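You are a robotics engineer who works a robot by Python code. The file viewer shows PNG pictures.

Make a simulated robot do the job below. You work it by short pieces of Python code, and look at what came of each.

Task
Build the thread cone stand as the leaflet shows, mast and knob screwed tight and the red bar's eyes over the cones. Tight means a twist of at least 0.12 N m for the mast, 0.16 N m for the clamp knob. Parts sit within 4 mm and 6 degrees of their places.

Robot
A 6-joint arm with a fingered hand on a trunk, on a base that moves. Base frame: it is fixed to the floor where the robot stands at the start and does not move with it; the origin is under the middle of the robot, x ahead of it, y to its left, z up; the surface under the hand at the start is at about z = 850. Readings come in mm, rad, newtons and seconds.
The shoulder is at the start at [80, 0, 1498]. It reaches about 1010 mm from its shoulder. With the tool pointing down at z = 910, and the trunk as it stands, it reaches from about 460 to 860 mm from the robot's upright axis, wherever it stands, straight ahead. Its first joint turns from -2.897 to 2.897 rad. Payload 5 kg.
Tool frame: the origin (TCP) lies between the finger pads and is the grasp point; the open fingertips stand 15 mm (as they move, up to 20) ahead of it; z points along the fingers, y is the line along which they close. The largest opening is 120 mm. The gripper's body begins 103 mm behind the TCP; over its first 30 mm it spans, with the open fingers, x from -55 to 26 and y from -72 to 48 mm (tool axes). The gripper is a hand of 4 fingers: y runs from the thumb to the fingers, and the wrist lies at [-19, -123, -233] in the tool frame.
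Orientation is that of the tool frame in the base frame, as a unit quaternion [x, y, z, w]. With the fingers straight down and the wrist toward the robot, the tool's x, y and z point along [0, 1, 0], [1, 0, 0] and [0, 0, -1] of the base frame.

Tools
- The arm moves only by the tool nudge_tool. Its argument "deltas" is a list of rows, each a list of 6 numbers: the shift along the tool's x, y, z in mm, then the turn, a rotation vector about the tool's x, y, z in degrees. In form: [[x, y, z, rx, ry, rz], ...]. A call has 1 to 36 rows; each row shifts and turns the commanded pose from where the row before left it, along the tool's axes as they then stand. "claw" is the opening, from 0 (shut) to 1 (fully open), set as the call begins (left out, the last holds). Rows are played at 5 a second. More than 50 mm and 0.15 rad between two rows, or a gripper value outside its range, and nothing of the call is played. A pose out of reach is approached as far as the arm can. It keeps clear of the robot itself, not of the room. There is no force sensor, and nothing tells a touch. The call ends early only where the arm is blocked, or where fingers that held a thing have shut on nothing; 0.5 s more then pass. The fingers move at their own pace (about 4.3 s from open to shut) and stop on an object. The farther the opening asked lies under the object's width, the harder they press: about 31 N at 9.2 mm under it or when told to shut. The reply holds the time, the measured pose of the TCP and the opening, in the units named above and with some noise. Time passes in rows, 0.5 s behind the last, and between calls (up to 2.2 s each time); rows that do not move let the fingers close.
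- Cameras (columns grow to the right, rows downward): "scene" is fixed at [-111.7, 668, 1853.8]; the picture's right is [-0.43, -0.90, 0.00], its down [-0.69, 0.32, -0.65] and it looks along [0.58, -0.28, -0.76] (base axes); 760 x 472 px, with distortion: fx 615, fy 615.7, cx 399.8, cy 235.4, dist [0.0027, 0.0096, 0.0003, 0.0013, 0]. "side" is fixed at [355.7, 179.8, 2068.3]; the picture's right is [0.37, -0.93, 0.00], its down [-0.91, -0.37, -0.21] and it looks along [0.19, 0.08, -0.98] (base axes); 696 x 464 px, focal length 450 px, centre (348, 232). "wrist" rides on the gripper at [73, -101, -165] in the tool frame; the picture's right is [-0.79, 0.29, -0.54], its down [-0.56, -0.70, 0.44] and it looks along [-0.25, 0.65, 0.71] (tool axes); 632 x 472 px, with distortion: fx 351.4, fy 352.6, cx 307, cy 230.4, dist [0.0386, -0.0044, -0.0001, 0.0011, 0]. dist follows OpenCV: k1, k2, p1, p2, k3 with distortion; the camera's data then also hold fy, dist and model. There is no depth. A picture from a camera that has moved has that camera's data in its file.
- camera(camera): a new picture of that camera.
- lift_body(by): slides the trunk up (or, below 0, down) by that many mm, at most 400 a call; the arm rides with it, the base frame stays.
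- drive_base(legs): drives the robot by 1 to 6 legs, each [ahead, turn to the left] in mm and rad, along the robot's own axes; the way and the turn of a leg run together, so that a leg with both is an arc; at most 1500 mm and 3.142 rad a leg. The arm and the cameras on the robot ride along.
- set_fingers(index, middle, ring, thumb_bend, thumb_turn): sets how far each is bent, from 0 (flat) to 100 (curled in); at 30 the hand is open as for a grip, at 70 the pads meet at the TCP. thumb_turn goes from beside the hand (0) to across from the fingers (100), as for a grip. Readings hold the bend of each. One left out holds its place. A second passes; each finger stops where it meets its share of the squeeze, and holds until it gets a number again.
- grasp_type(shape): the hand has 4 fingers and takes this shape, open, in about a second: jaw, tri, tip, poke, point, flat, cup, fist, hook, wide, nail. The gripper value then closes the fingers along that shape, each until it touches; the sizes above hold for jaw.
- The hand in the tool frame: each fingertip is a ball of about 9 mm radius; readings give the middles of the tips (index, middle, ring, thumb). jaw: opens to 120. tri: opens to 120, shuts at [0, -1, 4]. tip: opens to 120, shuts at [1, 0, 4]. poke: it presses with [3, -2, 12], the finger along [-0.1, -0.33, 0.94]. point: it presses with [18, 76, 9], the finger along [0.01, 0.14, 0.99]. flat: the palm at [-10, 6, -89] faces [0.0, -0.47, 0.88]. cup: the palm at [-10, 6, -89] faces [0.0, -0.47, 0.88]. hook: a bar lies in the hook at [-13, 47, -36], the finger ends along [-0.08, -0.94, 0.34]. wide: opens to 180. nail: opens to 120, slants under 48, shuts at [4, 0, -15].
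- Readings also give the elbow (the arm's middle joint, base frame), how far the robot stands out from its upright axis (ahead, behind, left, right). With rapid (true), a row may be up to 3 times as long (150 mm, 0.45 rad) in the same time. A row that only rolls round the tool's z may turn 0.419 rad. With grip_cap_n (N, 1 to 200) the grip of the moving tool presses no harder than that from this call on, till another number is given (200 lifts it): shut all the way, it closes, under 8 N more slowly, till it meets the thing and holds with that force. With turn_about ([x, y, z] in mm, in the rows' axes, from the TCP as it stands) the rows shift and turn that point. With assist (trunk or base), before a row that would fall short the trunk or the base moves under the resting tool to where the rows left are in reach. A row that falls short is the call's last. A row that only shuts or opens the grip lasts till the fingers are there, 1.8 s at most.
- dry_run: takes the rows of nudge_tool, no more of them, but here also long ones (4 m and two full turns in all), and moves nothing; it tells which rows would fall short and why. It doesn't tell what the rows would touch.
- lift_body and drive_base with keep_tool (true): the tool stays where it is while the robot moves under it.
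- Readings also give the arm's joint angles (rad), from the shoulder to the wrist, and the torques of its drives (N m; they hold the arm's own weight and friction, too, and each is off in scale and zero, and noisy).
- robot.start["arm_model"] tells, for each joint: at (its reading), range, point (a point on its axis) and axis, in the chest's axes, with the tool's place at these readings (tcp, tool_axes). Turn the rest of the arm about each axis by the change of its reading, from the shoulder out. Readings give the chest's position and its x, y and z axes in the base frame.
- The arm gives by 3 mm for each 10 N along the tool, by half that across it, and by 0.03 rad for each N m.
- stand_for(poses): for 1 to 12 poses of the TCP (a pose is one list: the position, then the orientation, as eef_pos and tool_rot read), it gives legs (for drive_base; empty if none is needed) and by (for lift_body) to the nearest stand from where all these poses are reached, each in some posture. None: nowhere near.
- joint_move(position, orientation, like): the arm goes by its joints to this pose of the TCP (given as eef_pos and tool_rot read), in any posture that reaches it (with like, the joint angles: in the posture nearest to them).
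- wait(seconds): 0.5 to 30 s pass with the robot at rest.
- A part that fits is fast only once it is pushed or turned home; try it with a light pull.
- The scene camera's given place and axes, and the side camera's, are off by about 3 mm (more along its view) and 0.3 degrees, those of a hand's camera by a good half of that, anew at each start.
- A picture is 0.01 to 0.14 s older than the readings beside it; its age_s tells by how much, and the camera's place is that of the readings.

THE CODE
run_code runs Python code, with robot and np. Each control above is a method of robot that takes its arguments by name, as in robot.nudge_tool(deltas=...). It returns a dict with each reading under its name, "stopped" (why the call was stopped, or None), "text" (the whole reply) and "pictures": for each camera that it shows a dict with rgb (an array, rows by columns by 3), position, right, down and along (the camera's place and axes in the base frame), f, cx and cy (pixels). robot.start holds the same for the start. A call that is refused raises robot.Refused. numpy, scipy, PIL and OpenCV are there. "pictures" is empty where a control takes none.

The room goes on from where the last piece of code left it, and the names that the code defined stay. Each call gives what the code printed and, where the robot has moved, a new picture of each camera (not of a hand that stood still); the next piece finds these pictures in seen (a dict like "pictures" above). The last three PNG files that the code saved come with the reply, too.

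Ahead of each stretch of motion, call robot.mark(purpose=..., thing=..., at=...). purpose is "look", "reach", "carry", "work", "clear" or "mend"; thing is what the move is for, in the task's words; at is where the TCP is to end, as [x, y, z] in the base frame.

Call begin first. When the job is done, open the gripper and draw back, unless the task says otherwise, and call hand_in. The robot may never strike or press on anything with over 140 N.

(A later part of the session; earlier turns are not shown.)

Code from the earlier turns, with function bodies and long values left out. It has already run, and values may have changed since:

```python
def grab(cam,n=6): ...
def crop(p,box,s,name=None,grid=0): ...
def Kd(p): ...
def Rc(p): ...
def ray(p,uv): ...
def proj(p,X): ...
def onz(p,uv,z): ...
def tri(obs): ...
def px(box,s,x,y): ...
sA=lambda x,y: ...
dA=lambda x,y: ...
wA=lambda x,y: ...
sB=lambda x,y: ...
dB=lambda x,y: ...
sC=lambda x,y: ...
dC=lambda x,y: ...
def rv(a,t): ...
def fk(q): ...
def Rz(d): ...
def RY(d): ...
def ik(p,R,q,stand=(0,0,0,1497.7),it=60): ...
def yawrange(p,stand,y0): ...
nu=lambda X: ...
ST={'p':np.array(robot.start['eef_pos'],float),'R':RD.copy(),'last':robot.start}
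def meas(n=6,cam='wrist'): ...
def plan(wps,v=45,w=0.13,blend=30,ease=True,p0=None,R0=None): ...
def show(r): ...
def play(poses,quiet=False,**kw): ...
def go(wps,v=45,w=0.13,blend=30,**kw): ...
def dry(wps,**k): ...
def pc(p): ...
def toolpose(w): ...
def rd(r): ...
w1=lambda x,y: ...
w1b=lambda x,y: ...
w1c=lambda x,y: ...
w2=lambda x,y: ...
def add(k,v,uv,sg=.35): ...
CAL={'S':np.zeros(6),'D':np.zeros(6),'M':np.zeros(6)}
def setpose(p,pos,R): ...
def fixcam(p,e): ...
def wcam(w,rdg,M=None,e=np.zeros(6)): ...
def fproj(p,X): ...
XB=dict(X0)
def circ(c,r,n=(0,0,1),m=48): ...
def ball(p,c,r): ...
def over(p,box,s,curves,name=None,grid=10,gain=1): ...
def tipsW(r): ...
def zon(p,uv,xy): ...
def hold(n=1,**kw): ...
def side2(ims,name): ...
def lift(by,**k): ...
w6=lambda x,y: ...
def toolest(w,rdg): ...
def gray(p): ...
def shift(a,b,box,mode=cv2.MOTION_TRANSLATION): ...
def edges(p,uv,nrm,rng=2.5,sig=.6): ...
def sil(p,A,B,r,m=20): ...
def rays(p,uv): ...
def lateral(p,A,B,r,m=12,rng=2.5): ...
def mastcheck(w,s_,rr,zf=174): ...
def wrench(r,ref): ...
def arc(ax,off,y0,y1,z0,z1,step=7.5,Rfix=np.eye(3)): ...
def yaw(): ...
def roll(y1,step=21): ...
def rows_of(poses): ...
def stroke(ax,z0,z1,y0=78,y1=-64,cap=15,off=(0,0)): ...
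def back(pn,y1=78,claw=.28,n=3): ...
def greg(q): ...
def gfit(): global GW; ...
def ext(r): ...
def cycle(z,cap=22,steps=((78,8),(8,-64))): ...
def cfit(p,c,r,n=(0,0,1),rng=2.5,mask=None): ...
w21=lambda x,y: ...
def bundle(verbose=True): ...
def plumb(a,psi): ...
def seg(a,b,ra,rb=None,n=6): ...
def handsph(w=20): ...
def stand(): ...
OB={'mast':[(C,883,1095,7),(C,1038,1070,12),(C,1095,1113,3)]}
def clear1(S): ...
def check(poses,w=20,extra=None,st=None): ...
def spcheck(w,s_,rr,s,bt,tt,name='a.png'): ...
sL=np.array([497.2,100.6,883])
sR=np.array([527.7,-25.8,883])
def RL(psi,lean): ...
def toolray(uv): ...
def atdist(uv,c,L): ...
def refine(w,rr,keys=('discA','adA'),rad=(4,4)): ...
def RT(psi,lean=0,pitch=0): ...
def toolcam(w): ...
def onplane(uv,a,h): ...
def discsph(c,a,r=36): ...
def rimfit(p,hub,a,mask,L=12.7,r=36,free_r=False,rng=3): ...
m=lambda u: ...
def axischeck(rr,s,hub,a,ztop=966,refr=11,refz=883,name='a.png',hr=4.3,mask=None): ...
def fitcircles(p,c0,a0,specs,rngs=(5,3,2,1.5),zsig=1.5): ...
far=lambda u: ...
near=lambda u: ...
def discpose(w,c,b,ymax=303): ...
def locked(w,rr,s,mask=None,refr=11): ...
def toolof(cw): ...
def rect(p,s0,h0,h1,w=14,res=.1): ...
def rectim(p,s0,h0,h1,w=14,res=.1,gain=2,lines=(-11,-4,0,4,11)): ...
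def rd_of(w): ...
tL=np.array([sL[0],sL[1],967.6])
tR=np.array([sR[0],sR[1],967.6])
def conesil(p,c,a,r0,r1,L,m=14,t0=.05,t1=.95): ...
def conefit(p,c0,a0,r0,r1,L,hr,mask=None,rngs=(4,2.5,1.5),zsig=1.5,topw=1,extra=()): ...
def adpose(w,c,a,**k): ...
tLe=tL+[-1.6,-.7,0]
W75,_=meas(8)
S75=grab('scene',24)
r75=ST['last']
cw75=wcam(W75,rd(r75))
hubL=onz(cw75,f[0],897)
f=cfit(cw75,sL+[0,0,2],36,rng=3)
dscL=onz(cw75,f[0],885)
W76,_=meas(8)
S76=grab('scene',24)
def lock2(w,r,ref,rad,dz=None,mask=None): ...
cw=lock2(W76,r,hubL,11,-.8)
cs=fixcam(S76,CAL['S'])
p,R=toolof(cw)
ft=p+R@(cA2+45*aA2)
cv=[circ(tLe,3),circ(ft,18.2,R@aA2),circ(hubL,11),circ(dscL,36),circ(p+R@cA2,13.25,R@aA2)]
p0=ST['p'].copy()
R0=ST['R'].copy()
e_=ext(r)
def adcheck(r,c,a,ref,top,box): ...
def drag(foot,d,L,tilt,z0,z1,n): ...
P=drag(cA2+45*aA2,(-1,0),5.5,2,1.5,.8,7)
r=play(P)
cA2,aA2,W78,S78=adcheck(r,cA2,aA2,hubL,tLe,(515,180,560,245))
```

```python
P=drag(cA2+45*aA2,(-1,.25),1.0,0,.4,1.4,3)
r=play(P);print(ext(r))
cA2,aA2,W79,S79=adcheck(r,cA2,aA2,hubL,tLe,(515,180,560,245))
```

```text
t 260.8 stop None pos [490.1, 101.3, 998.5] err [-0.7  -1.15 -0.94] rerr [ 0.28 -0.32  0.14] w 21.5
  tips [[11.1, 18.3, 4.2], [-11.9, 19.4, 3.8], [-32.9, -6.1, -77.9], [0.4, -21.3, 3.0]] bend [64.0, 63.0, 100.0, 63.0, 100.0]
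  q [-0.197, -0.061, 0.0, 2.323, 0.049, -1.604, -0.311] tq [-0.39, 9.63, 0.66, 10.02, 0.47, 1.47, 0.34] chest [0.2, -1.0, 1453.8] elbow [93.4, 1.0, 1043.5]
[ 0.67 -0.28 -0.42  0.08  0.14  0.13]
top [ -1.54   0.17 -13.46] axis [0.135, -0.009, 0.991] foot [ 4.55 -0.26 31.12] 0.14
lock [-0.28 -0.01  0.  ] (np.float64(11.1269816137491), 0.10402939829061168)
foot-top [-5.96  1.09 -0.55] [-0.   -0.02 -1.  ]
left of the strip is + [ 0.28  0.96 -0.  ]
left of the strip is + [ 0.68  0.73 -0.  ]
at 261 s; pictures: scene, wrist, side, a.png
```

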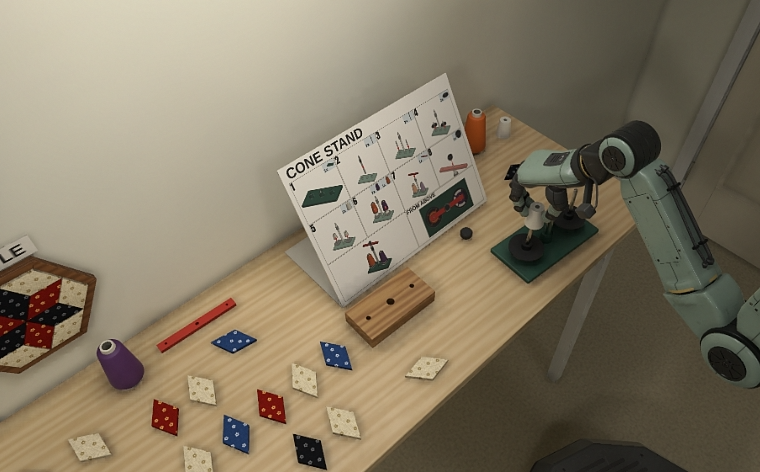

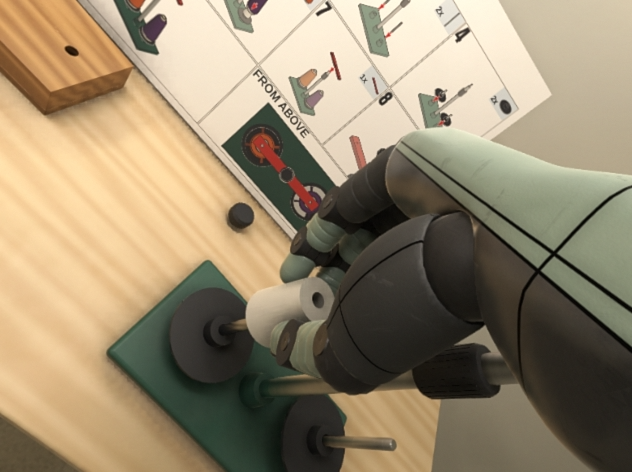

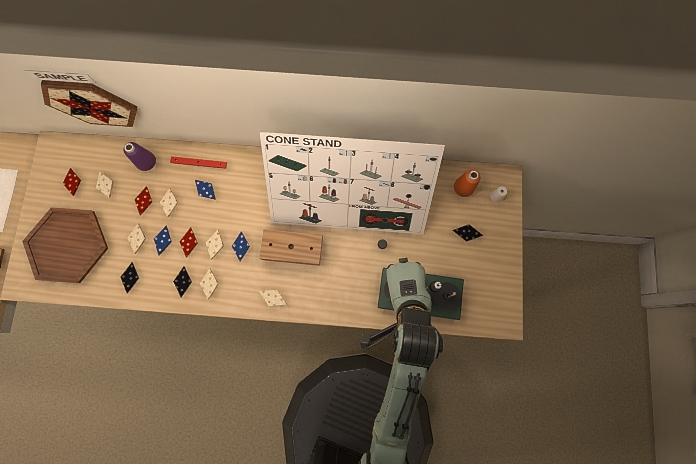

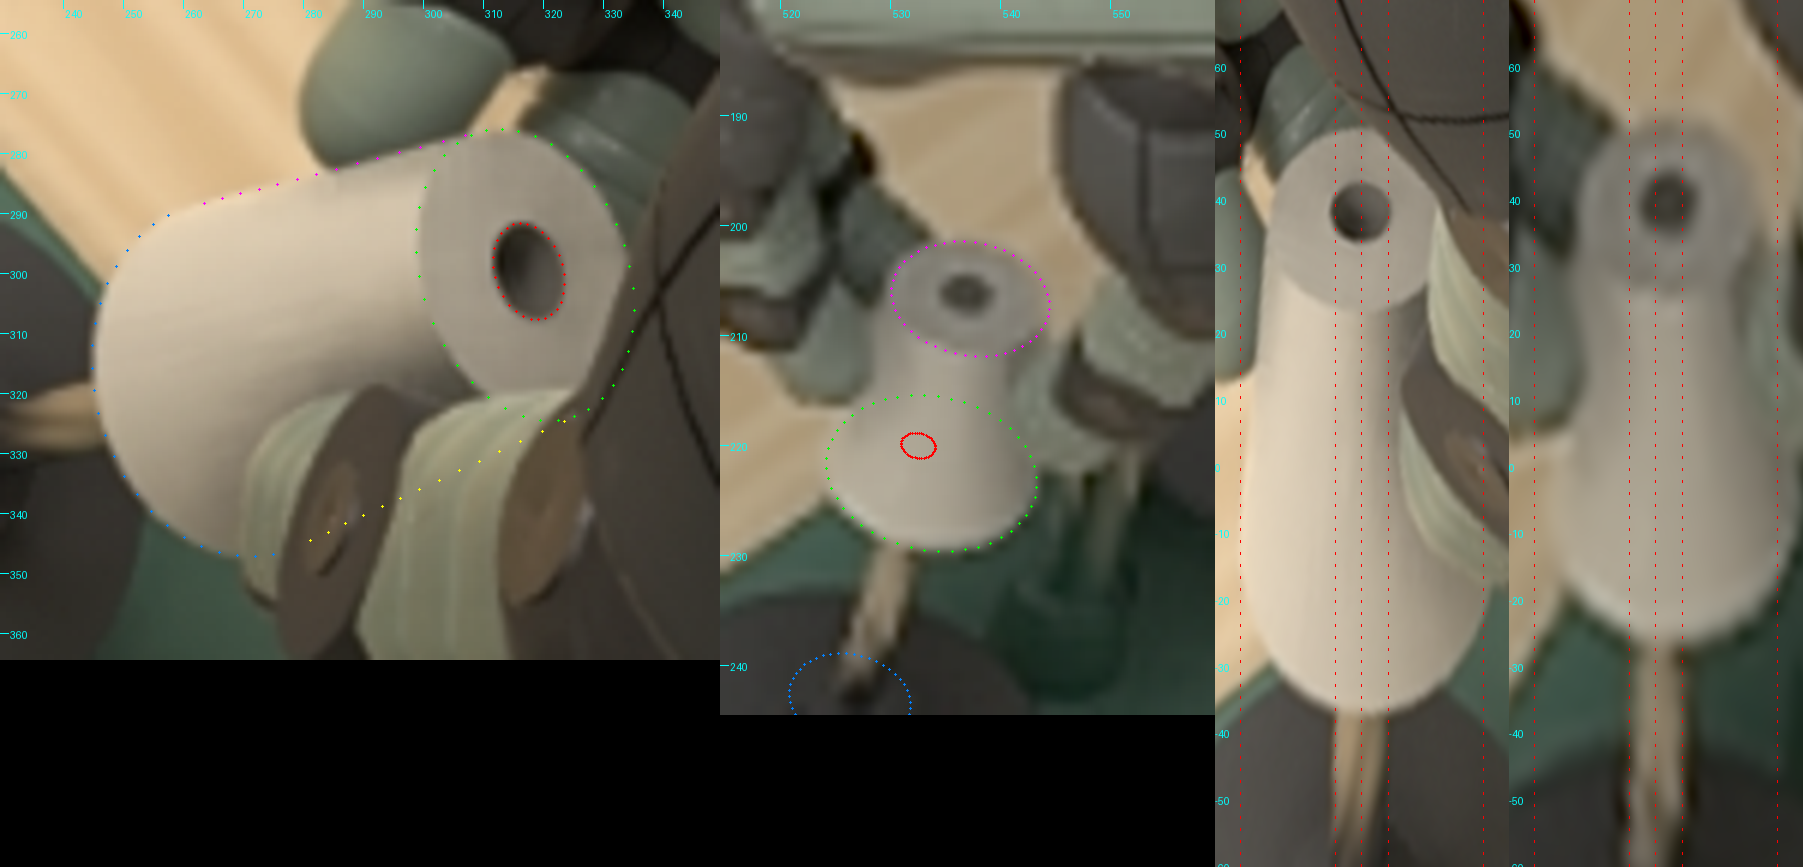

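```python
print(shift(S75,S79,(485,245,510,270)),shift(S75,S79,(515,266,545,290)),shift(S75,S79,(585,215,605,245)))
foot=cA2+45*aA2;F=ST['p']+ST['R']@foot;Rq=plumb(aA2,27)
P=plan([(F+[2,-.1,-2]-ST['R']@foot,ST['R']),(F+[5.5,-.3,-5]-Rq@foot,Rq)],v=2.2,blend=1)
r=play(P);e_=ext(r);print(e_)
if e_[2]<3:
    P=plan([(ST['p']+[1,0,-22],Rq)],v=6);r=play(P);e_=ext(r);print(e_)
cA2,aA2,W80,S80=adcheck(r,cA2,aA2,hubL,tLe,(510,190,555,255))
```

```text
(1.0, array([0.01, 0.01], dtype=float32), 0.0) (0.999, array([ 0.03, -0.01], dtype=float32), 0.0) (0.91, array([0.24, 0.68], dtype=float32), 0.0)
t 262.1 stop None pos [493.8, 99.6, 992.8] err [-2.26 -1.86 -1.64] rerr [ 0.15 -0.03  0.31] w 21.5
  tips [[11.1, 18.3, 4.2], [-11.9, 19.4, 3.8], [-32.9, -6.1, -77.9], [0.4, -21.3, 3.0]] bend [64.0, 63.0, 100.0, 63.0, 100.0]
  q [-0.173, -0.065, 0.0, 2.304, 0.082, -1.574, -0.319] tq [0.26, 9.61, 0.65, 9.93, 0.62, 1.56, 0.28] chest [0.3, -0.9, 1453.9] elbow [93.3, 1.1, 1045.5]
[ 0.02  0.07  0.14 -0.05  0.13 -0.01]
t 263.4 stop None pos [496.3, 98.6, 970.9] err [-0.76 -2.86 -1.54] rerr [ 0.16 -0.04  0.21] w 21.7
  tips [[11.2, 17.6, 3.5], [-11.9, 19.4, 3.8], [-32.9, -6.1, -77.9], [0.4, -21.3, 3.0]] bend [64.0, 63.0, 100.0, 63.0, 100.0]
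  q [-0.173, -0.093, 0.0, 2.257, 0.082, -1.501, -0.325] tq [0.29, 9.32, 0.66, 10.15, 0.62, 1.58, 0.28] chest [0.1, -0.9, 1453.9] elbow [78.3, -0.3, 1043.9]
[-0.22  0.07  0.34 -0.05  0.12 -0.01]
top [ -1.75   0.19 -13.41] axis [0.151, -0.013, 0.988] foot [ 5.06 -0.4  31.07] 0.13
lock [-0.85  1.21  0.  ] (np.float64(11.109254790965574), 0.12125401543254716)
foot-top [ -0.55   0.67 -28.17] [-0.01  0.02 -1.  ]
left of the strip is + [ 0.26  0.96 -0.  ]
left of the strip is + [ 0.68  0.73 -0.  ]
at 264 s; pictures: scene, wrist, side, a.png
```

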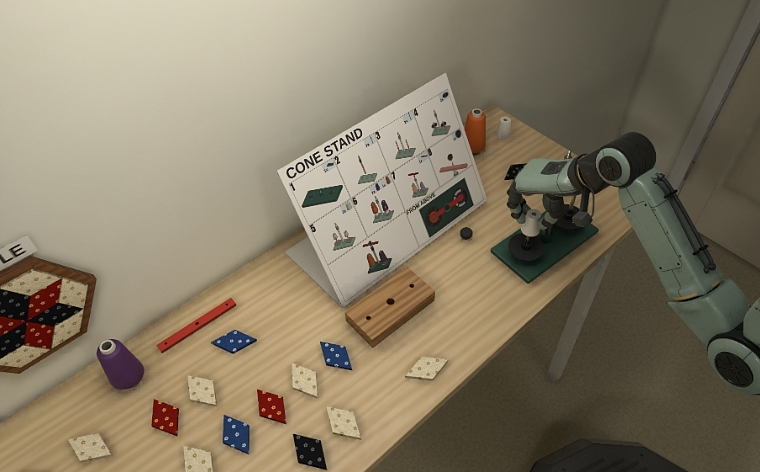

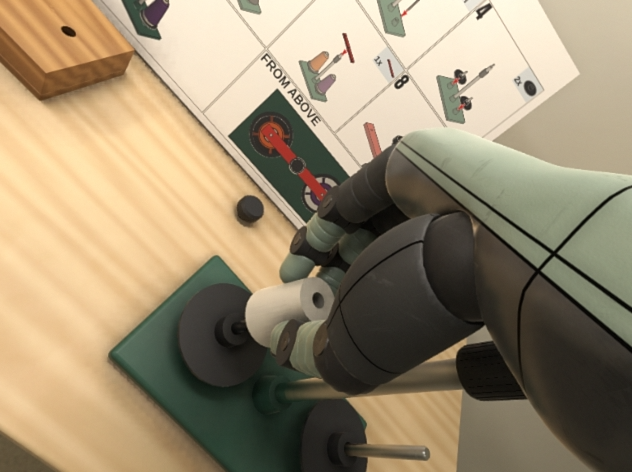

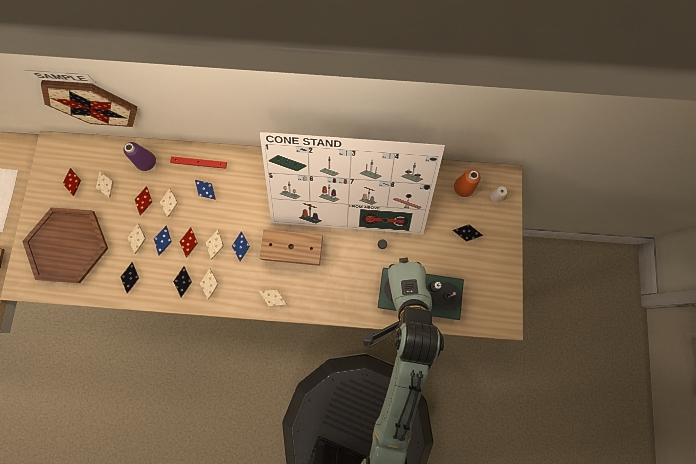

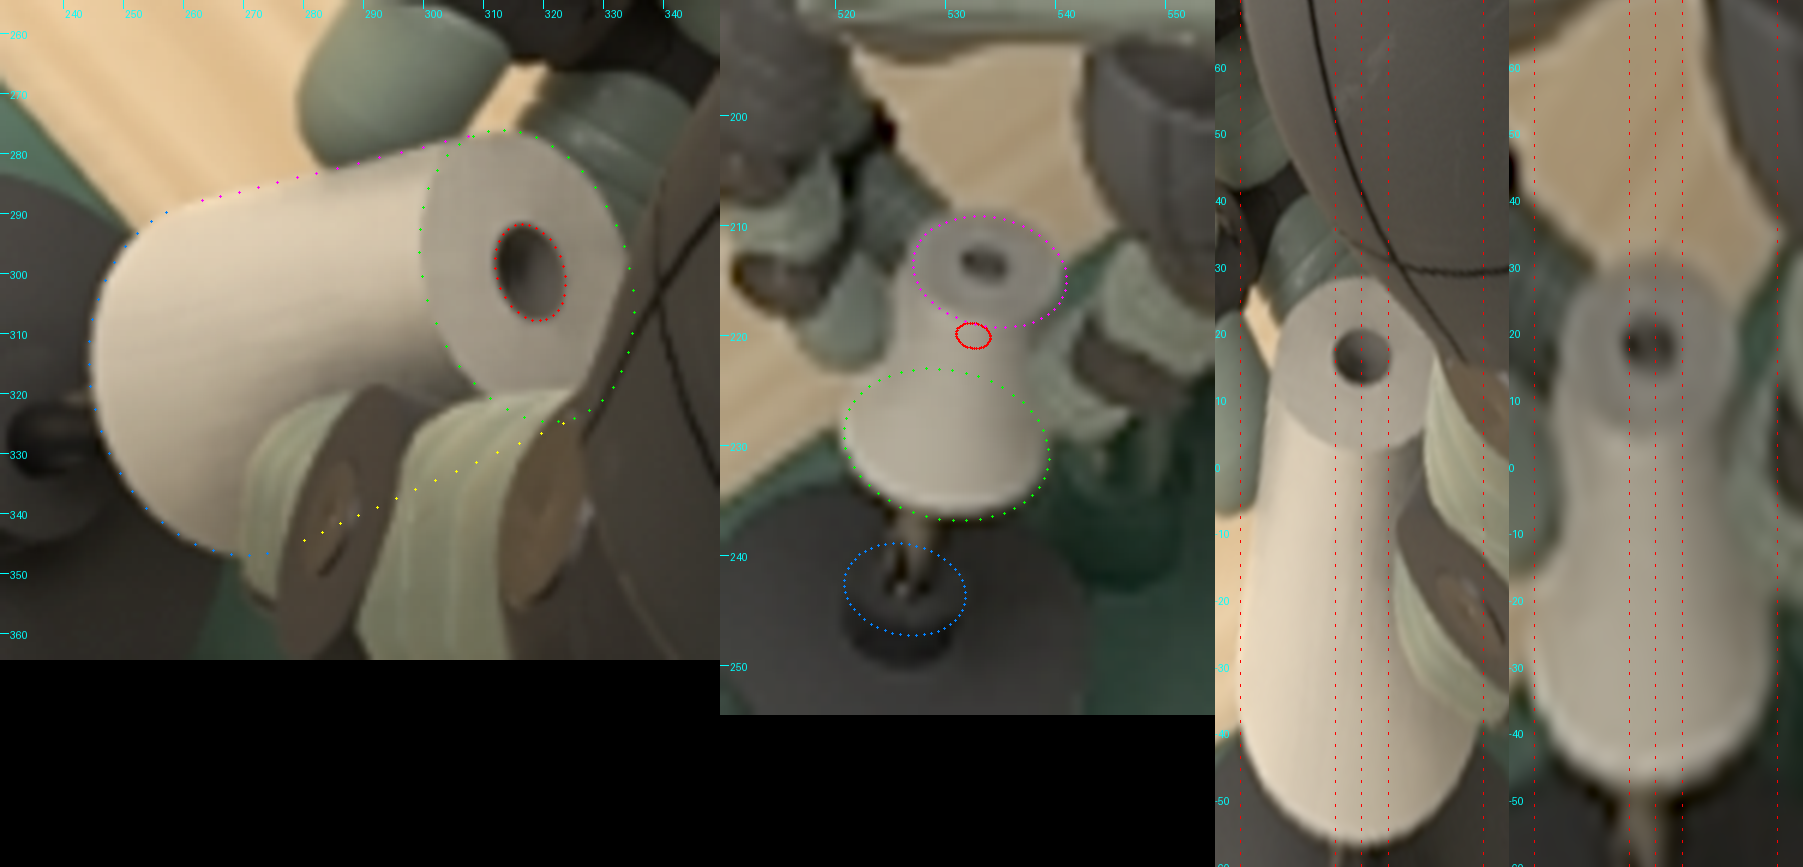

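```python
P=plan([(ST['p']+[1.2,0,-42],ST['R'])],v=12);P+=[(P[-1][0]-[0,0,2.5],ST['R'])]
sp=OB.pop('spindles');check(P,w=22);check(P[-1:],w=46);OB['spindles']=sp
r=play(P);e_=ext(r);print(e_)
W81,_=meas(4);cA2,aA2,i1=adpose(W81,cA2,aA2,zsig=.7);p,R=rd(r);print(p+R@(cA2+45*aA2)-sL);i1.save('a.png')
```

```text
n 6 ik 0.0 [-0.19 -0.13  0.    2.16  0.07 -1.36 -0.32] {'mast': (8.9, 4), 'discR': (88.8, 5), 'discL': (18.8, 5), 'leaflet': (143.6, 5), 'wall': (325.5, 4)}
n 1 ik 0.0 [-0.19 -0.13  0.    2.16  0.07 -1.36 -0.32] {'mast': (8.9, 0), 'discR': (88.3, 0), 'discL': (23.9, 0), 'leaflet': (133.2, 0), 'wall': (318.4, 0)}
t 265.0 stop None pos [496.1, 100.3, 931.4] err [-2.16 -1.16  3.46] rerr [ 0.23 -0.36  0.18] w 22.4
  tips [[11.6, 18.2, 3.8], [-11.9, 19.4, 3.8], [-32.9, -6.1, -77.9], [-1.0, -20.8, 3.0]] bend [65.0, 64.0, 100.0, 63.0, 100.0]
  q [-0.176, -0.134, 0.0, 2.166, 0.08, -1.367, -0.333] tq [-0.18, 5.93, 0.61, 6.99, 0.3, 0.8, 0.3] chest [-1.0, 0.1, 1452.9] elbow [63.9, -3.9, 1047.3]
[-1.31 -0.42  8.66  0.07  0.13  0.15]
top [ -1.94   0.75 -13.48] axis [0.153, -0.021, 0.988] foot [ 4.95 -0.2  30.98] 0.24
[-1.14  0.5  17.04]
at 265 s; pictures: scene, wrist, side, a.png
```

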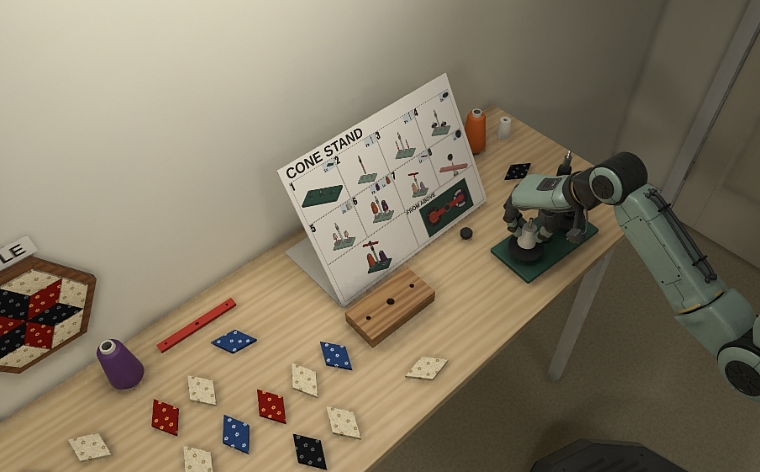

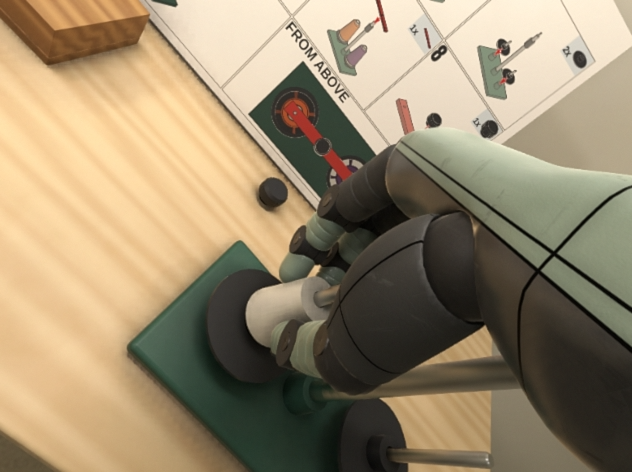

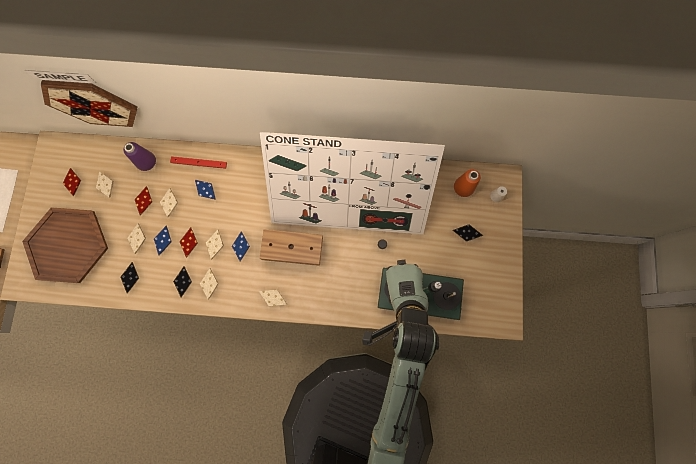

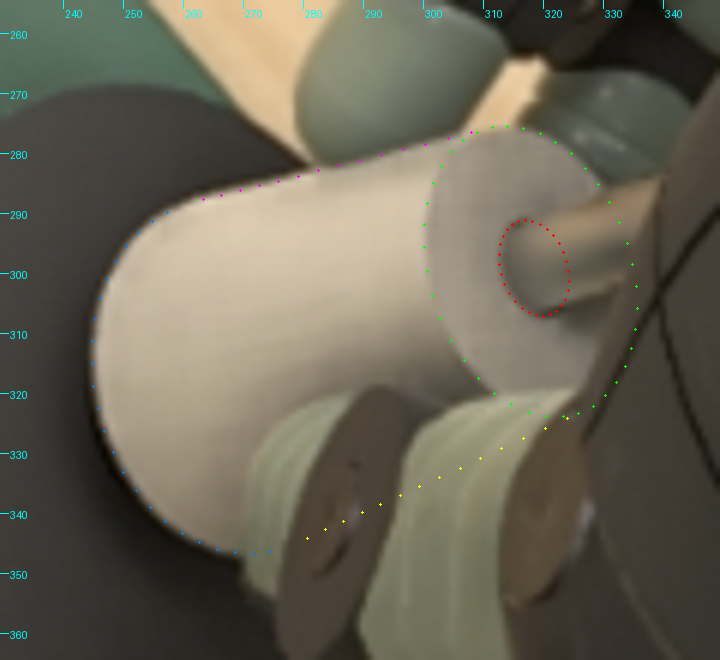

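```python
OB['discL']=[(sL,883,887,36.5),(sL,886,899,11)];OB['discR']=[(sR,883,887,36.5),(sR,886,899,11)]
OB['adL']=[(sL,899,922,18.2),(sL,922,944,15.7)]
Og=XB['orange'];OB['orange']=[(Og,852,900,33),(Og,900,935,28),(Og,935,963,23)]
B=XB['adB'];RB=RT(2,0,1.5);gB=np.array([0,1.2,4.2]);pB=np.array([B[0],B[1],880.5])-RB@gB
p0=ST['p'].copy();R0=ST['R'].copy();p1=p0+[0,0,4.5]
wps=[(p1+[0,5,70],R0),(np.array([570,115,1075.]),RT(20,6,1.5)),(np.array([700,10,1085.]),RT(8,2,1.5)),(pB+[-12,0,110],RB),(pB+[0,0,38],RB)]
P=plan(wps,v=42,blend=50,p0=p1,R0=R0);check(P,w=46)
check([(pB,RB)],w=46)
PP=[(p0+[0,0,2],R0),(p1,R0),(p1,R0)]+P
print(robot.dry_run(deltas=rows_of(PP+[(pB,RB)]))['text'][:400])
```

```text
n 16 ik 0.0 [ 0.14  0.76  0.    0.83  0.14 -0.93 -0.22] {'mast': (10.1, 0), 'discR': (98.3, 0), 'discL': (40.6, 0), 'spindles': (16.1, 0), 'adL': (4.5, 0), 'orange': (54.6, 15), 'leaflet': (95.1, 7), 'wall': (32.9, 15)}
n 1 ik 0.0 [ 0.14  0.79  0.    0.66  0.15 -0.79 -0.25] {'mast': (47.0, 0), 'discR': (197.6, 0), 'discL': (241.9, 0), 'spindles': (132.8, 0), 'adL': (202.9, 0), 'orange': (51.3, 0), 'leaflet': (95.4, 0), 'wall': (32.9, 0)}
every row is in reach
fingertips at the last pose, as now bent (base frame): [[868.0, -56.0, 880.0], [871.0, -80.0, 880.0], [844.0, -102.0, 961.0], [829.0, -70.0, 880.0]]
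at 265 s; pictures: scene, wrist, side
```

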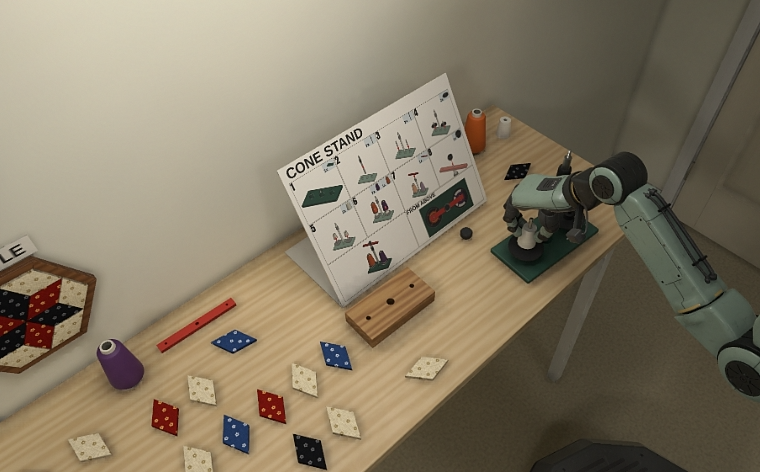

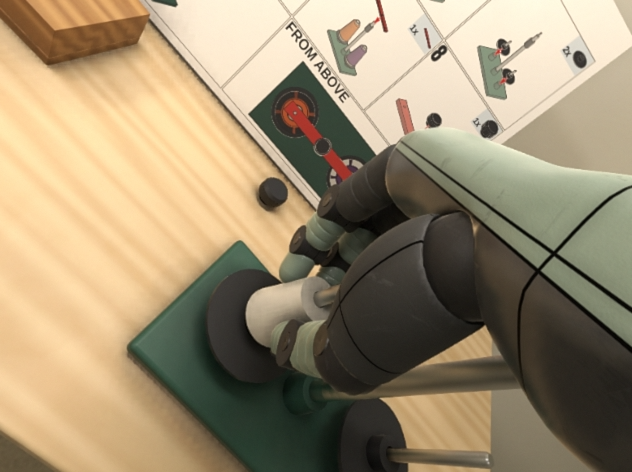

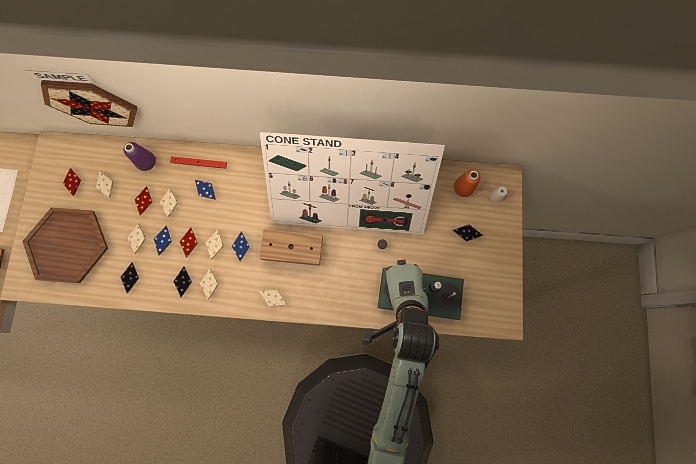

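```python
def prof(poses,w=46,key='mast',extra=None,st=None):
    q=np.array(ST['last']['joint angles']);H=handsph(w);st=st or stand();out=[]
    if extra is not None:H=np.vstack([H,extra])
    for p,R in poses:
        q,e,pts=ik(p,R,q,st)
        out.append((int(clear1(np.c_[H[:,:3]@R.T+p,H[:,3]])[key]),int(clear1(seg(pts[2],pts[4],70,50,14))[key])))
    print(key,out);return np.array(out)
o=prof(P)
if o[:,1].min()>=35 and o[4:,0].min()>=25:
    robot.mark(purpose='clear',thing='first cone adapter',at=(p1+[0,5,70]).round().tolist())
    r=play([(p0+[0,0,2],R0),(p1,R0),(p1,R0)],claw=.38)
    robot.mark(purpose='reach',thing='second cone adapter',at=pB.round().tolist())
    r=play(P);print(ext(r))
    W82,_=meas(6);S82=grab('scene',16);D82=grab('side',16)
    cw=wcam(W82,rd(r));cs=fixcam(S82,CAL['S']);cd=fixcam(D82,CAL['D'])
    f=cfit(cw,B,13.25,rng=4);print(f,onz(cw,f[0],B[2]))
    over(cw,(190,220,370,400),5,[circ(B,13.3),circ(B,4.2),circ(B-[0,0,45],18.2)],name='a.png',gain=1.4)
    over(cs,(495,145,595,275),8,[circ(tL,3),circ(tR,3),circ(sL+[0,0,61],13.25),circ(sL+[0,0,16],18.2),circ(sR+[0,0,16],11)],gain=1.6,name='b.png')
```

```text
mast [(10, 97), (18, 115), (24, 130), (36, 131), (36, 121), (38, 106), (57, 90), (88, 79), (121, 70), (133, 62), (140, 57), (157, 55), (178, 58), (187, 55), (186, 52), (186, 50)]
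t 266.1 stop None pos [498.2, 99.4, 931.0] err [-0.06 -2.06 -1.44] rerr [ 0.26 -0.11  0.06] w 36.9
  tips [[12.5, 26.9, 3.8], [-12.4, 28.5, 4.2], [-32.9, -6.2, -74.0], [-1.2, -29.8, 4.2]] bend [58.0, 57.0, 100.0, 58.0, 100.0]
  q [-0.175, -0.133, 0.0, 2.169, 0.082, -1.374, -0.335] tq [0.19, 9.14, 0.62, 10.51, 0.63, 1.5, 0.28] chest [0.0, -0.3, 1453.4] elbow [63.5, -2.3, 1045.2]
t 269.8 stop None pos [849.3, -70.2, 923.4] err [-0.51 -3.14  0.73] rerr [-0.03  0.04  0.27] w 44.7
  tips [[11.8, 30.4, 3.9], [-11.7, 31.6, 4.8], [-33.4, -8.0, -65.4], [-0.1, -33.2, 3.9]] bend [55.0, 55.0, 95.0, 55.0, 100.0]
  q [0.145, 0.756, 0.0, 0.836, 0.143, -0.934, -0.23] tq [-0.26, 28.11, 0.6, 11.06, 0.62, 1.56, 0.29] chest [0.1, -0.4, 1453.5] elbow [384.5, -44.6, 1184.7]
[-0.6  -0.19  0.13  0.16  0.01  0.11]
(array([276.27, 317.73]), np.float64(13.490671222947254), 0.18916147886582418, array([0.45, 3.71])) [849.16 -68.27 896.52]
at 270 s; pictures: scene, wrist, side, a.png, b.png
```

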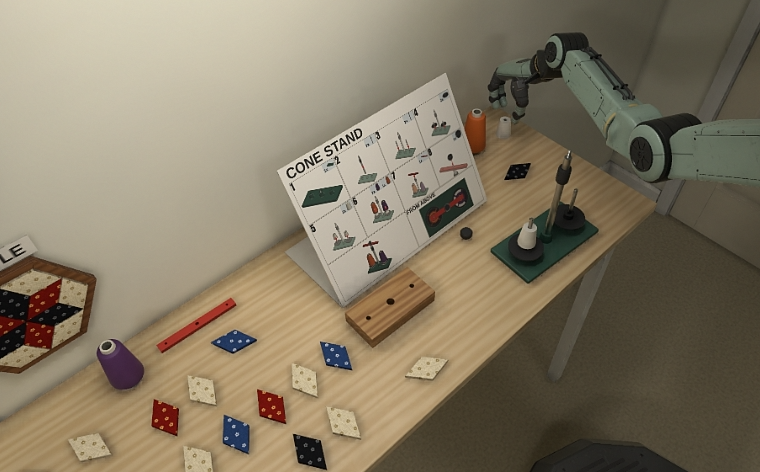

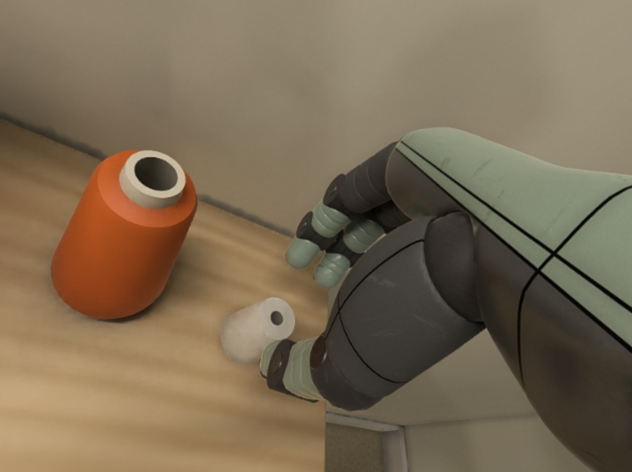

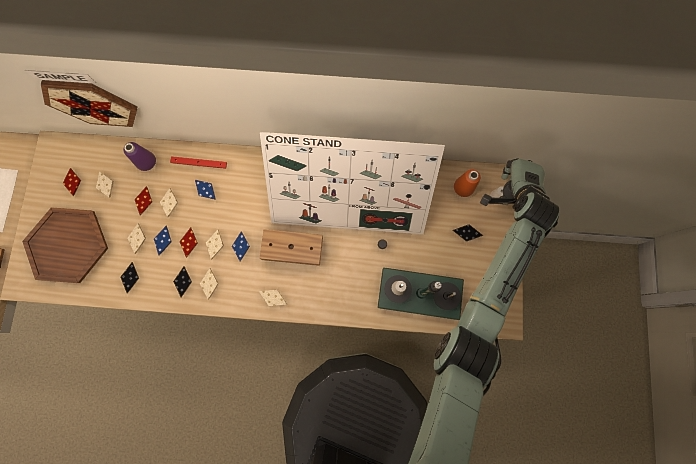

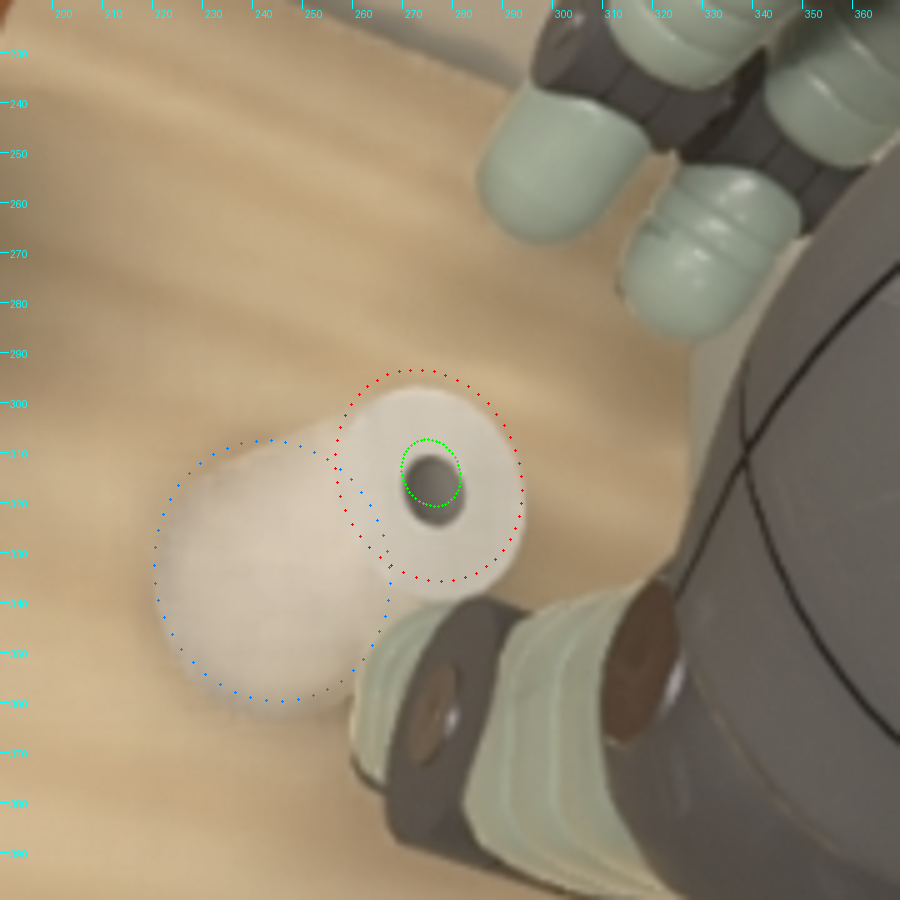

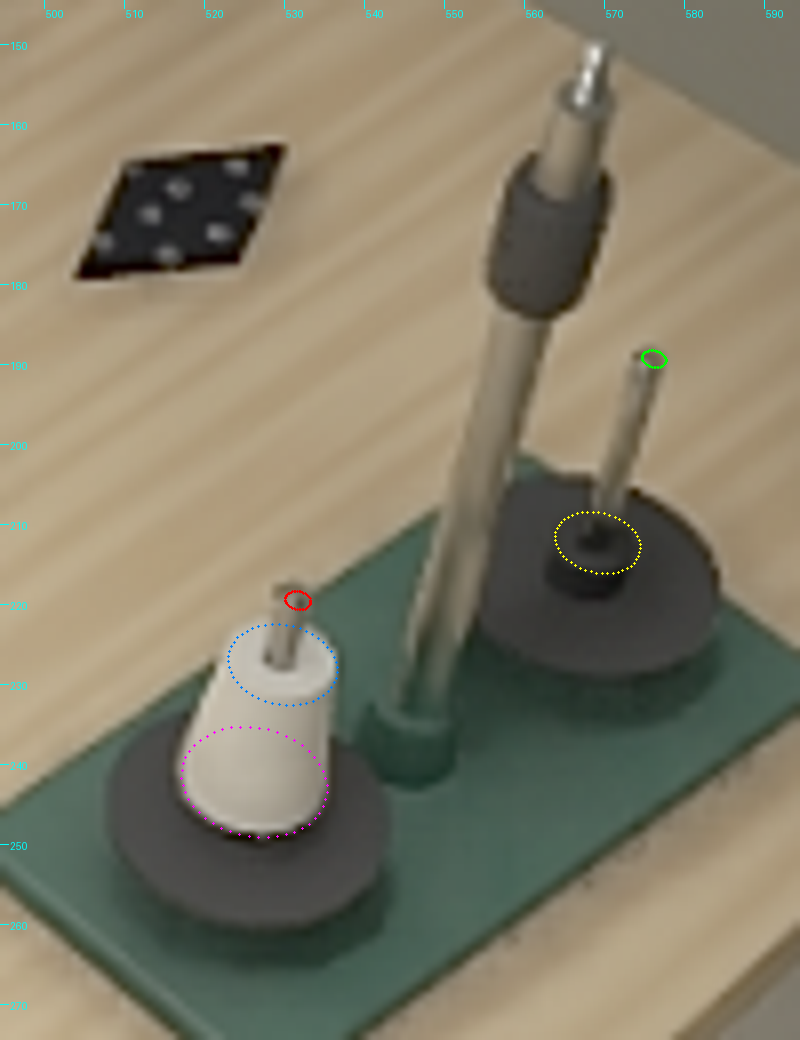

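```python
pB2=pB+[-2.2,1.3,.5]
r=go([(pB2,RB)],v=16);print(ext(r))
W83,_=meas(6);a0=RB.T@[0,0,-1.]
cB,aB,i0=adpose(W83,np.array([0,1.6,-12.]),a0,zsig=.8);print('at tips',cB+aB*(4.2-cB[2])/aB[2]);i0.save('a.png');r83=r
```

```text
t 270.9 stop None pos [847.1, -66.8, 882.6] err [-0.51 -1.04 -2.57] rerr [-0.11  0.12  0.27] w 44.7
  tips [[11.8, 30.4, 3.9], [-11.7, 31.6, 4.8], [-33.4, -8.0, -65.4], [-0.1, -33.2, 3.9]] bend [55.0, 55.0, 95.0, 55.0, 100.0]
  q [0.141, 0.773, 0.0, 0.688, 0.155, -0.803, -0.253] tq [-0.08, 28.06, 0.58, 10.86, 0.63, 1.51, 0.33] chest [0.1, -0.5, 1453.5] elbow [390.1, -45.3, 1187.2]
[-0.23 -0.1  -0.11  0.14  0.01  0.15]
top [  0.74   1.26 -13.67] axis [-0.002, -0.022, 1.0] foot [ 0.64  0.25 31.32] 0.13
at tips [0.7  0.86 4.2 ]
at 271 s; pictures: scene, wrist, side, a.png
```

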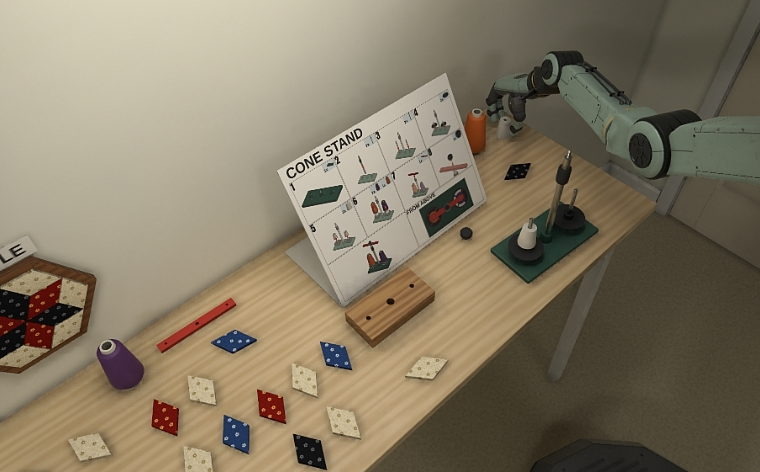

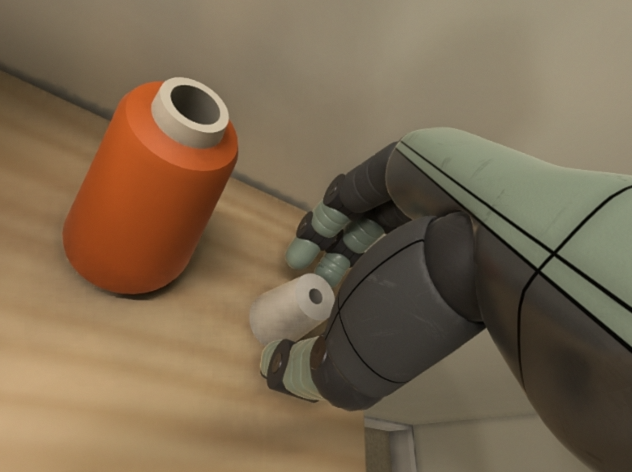

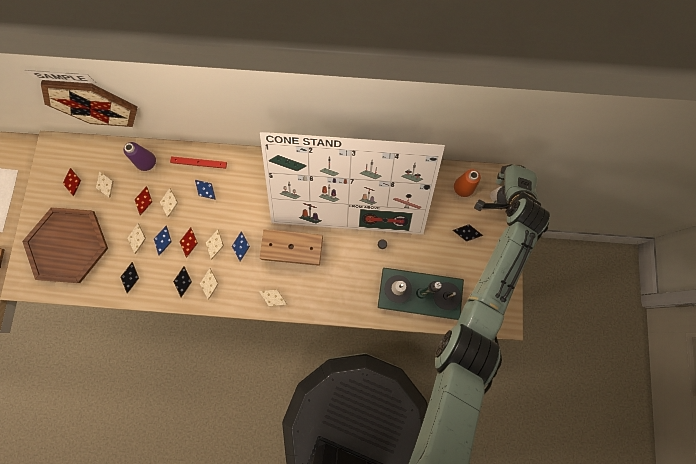

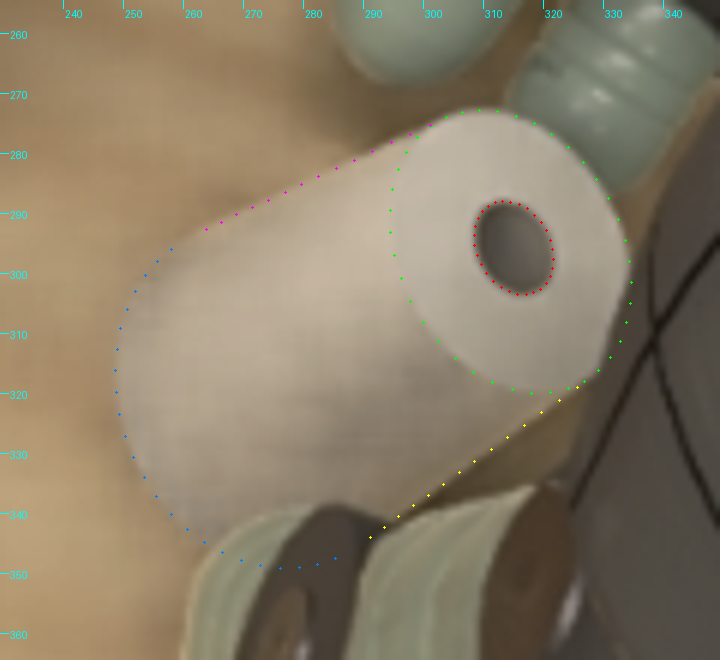

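```python
r=hold(5,claw=0,grip_cap_n=10);print(ext(r))
W84,_=meas(6);cB1,aB1,i1=adpose(W84,cB,aB,zsig=.7);i1.save('a.png')
tRe=tR+[.6,.7,0];fB=cB1+45*aB1;ex=seg(cB1+13*aB1,cB1+36*aB1,15,19)
sp=OB.pop('spindles')
for psi in (30,38,45,52):
    Rq=plumb(aB1,psi);print(psi,end=' ');check([(tRe+[0,0,z]-Rq@fB,Rq) for z in (34,15,0,-20,-45,-68)],w=46)
OB['spindles']=sp
Rq=plumb(aB1,42);pH=tRe+[0,0,36]-Rq@fB;p0=ST['p'].copy()
P=plan([(p0+[0,0,50],ST['R']),(np.array([700,-70,1045.]),plumb(aB1,25)),(pH+[45,-22,6],Rq),(pH,Rq)],v=40,blend=40)+[(pH,Rq)]
check(P,w=24,extra=ex);o=prof(P,24,extra=ex)
```

```text
t 273.1 stop None pos [847.1, -66.8, 882.8] err [-0.51 -1.04 -2.37] rerr [-0.11  0.12  0.27] w 20.4
  tips [[12.4, 16.1, 4.8], [-11.2, 17.9, 4.7], [-32.7, -7.2, -76.0], [0.6, -21.9, 3.5]] bend [65.0, 64.0, 100.0, 62.0, 100.0]
  q [0.141, 0.771, 0.0, 0.691, 0.155, -0.803, -0.253] tq [0.04, 28.35, 0.61, 10.74, 0.71, 1.47, 0.29] chest [0.0, -0.4, 1453.5] elbow [388.6, -46.5, 1186.7]
[-0.11 -0.02 -0.37  0.05 -0.01  0.04]
top [  0.24  -0.89 -13.77] axis [0.004, -0.011, 1.0] foot [ 0.42 -1.4  31.23] 0.14
30 n 6 ik 0.0 [ 0.28  0.01  0.    2.02  0.46 -1.54 -0.71] {'mast': (20.9, 5), 'discR': (24.3, 5), 'discL': (77.2, 5), 'adL': (83.9, 5), 'orange': (224.7, 5), 'leaflet': (152.5, 5), 'wall': (326.3, 0)}
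38 n 6 ik 0.0 [ 0.31  0.05  0.    1.98  0.53 -1.61 -0.84] {'mast': (17.9, 4), 'discR': (24.2, 5), 'discL': (73.2, 5), 'adL': (77.5, 5), 'orange': (226.4, 5), 'leaflet': (153.8, 5), 'wall': (326.8, 5)}
45 n 6 ik 0.0 [ 0.32  0.08  0.    1.94  0.58 -1.66 -0.95] {'mast': (14.3, 5), 'discR': (24.2, 5), 'discL': (70.1, 5), 'adL': (72.2, 5), 'orange': (228.2, 5), 'leaflet': (152.9, 5), 'wall': (325.0, 0)}
52 n 6 ik 0.0 [ 0.33  0.11  0.    1.89  0.62 -1.73 -1.05] {'mast': (10.0, 3), 'discR': (24.2, 5), 'discL': (67.4, 5), 'adL': (67.4, 5), 'orange': (227.1, 5), 'leaflet': (152.0, 5), 'wall': (322.4, 0)}
n 14 ik 0.0 [ 0.32  0.19  0.    2.14  0.59 -1.9  -0.73] {'mast': (18.9, 13), 'discR': (94.6, 12), 'discL': (137.3, 13), 'adL': (113.9, 13), 'orange': (41.7, 0), 'spindles': (25.6, 12), 'leaflet': (99.6, 0), 'wall': (40.9, 0)}
mast [(180, 46), (181, 49), (162, 55), (138, 65), (120, 78), (114, 92), (115, 106), (115, 117), (118, 128), (92, 140), (55, 149), (29, 155), (18, 158), (18, 158)]
at 273 s; pictures: scene, wrist, side, a.png
```

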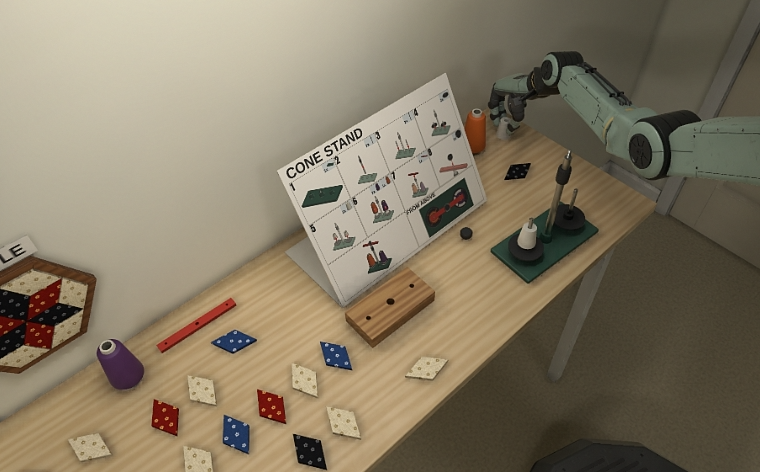

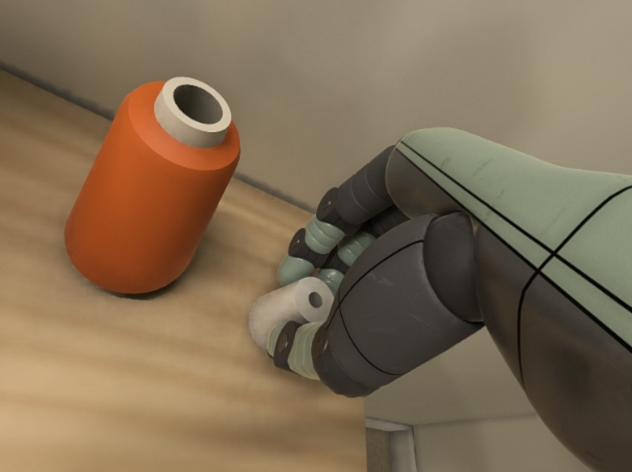

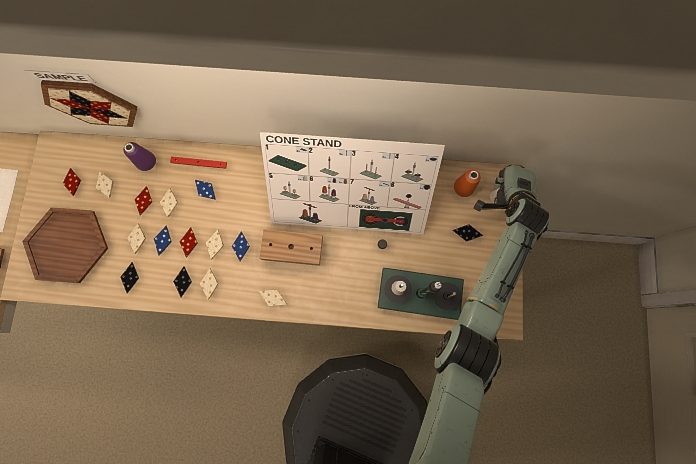

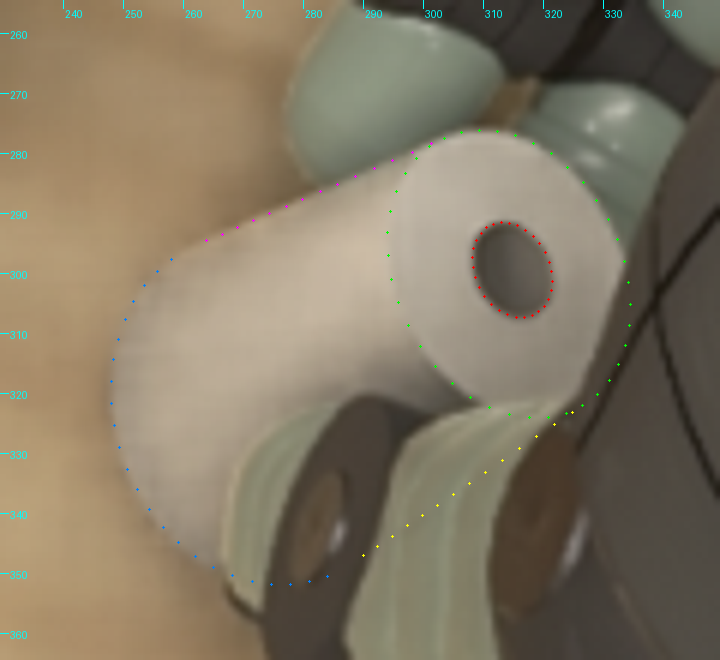

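```python
Rq=plumb(aB1,36);pH=tRe+[1.2,1.2,35]-Rq@fB
robot.mark(purpose='carry',thing='second cone adapter',at=(pH-[0,0,103]).round().tolist())
P=plan([(p0+[0,0,50],ST['R']),(np.array([700,-70,1045.]),plumb(aB1,22)),(pH+[45,-20,6],Rq),(pH,Rq)],v=40,blend=40)+[(pH,Rq)]
check(P,w=24,extra=ex)
r=play(P);print(ext(r));r85=r
W85,_=meas(8);S85=grab('scene',24)
cB2,aB2,i1=adpose(W85,cB1,aB1,zsig=.7)
cw=wcam(W85,rd(r));cs=fixcam(S85,CAL['S']);p,R=toolof(cw);ft=p+R@(cB2+45*aB2);print('foot',ft-tRe,R@aB2)
cv=[circ(tRe,3),circ(ft,18.2,R@aB2),circ(sR+[0,0,16],11),circ(sR+[0,0,4],36.3),circ(p+R@cB2,13.25,R@aB2)]
side2([over(cw,(170,265,345,395),7,cv,gain=1.4),over(cs,(558,150,603,220),13,cv,gain=1.5)],'a1.png')
side2([rectim(cw,tRe,-40,110,22,.15,1.4,(-18.2,-4,0,4,18.2)),rectim(cs,tRe,-40,110,22,.15,1.4,(-18.2,-4,0,4,18.2))],'b1.png')
```

```text
n 14 ik 0.0 [ 0.3   0.16  0.    2.17  0.53 -1.86 -0.65] {'mast': (23.6, 13), 'discR': (93.6, 12), 'discL': (136.0, 13), 'adL': (112.6, 12), 'orange': (41.7, 0), 'spindles': (24.6, 12), 'leaflet': (99.6, 0), 'wall': (40.9, 0)}
t 276.1 stop None pos [529.7, -26.1, 1031.4] err [-0.82 -2.58 -2.44] rerr [-0.26 -0.21  0.25] w 19.8
  tips [[12.1, 16.3, 4.8], [-11.6, 17.3, 4.6], [-33.3, -5.0, -79.0], [0.6, -21.9, 3.5]] bend [65.0, 64.0, 100.0, 62.0, 100.0]
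  q [0.311, 0.161, 0.0, 2.166, 0.536, -1.852, -0.667] tq [0.26, 14.61, 0.53, 8.6, 1.25, 1.07, 0.33] chest [-0.2, -0.5, 1453.5] elbow [176.9, -32.3, 1057.9]
[-0.1  -0.04 -0.43 -0.06 -0.05 -0.01]
top [  0.36  -0.53 -13.87] axis [0.021, -0.023, 1.0] foot [ 1.29 -1.55 31.11] 0.18
foot [-0.11 -0.88 32.66] [-0.01  0.   -1.  ]
left of the strip is + [-0.01  1.    0.  ]
left of the strip is + [ 0.74  0.68 -0.  ]
at 276 s; pictures: scene, wrist, side, a1.png, b1.png
```

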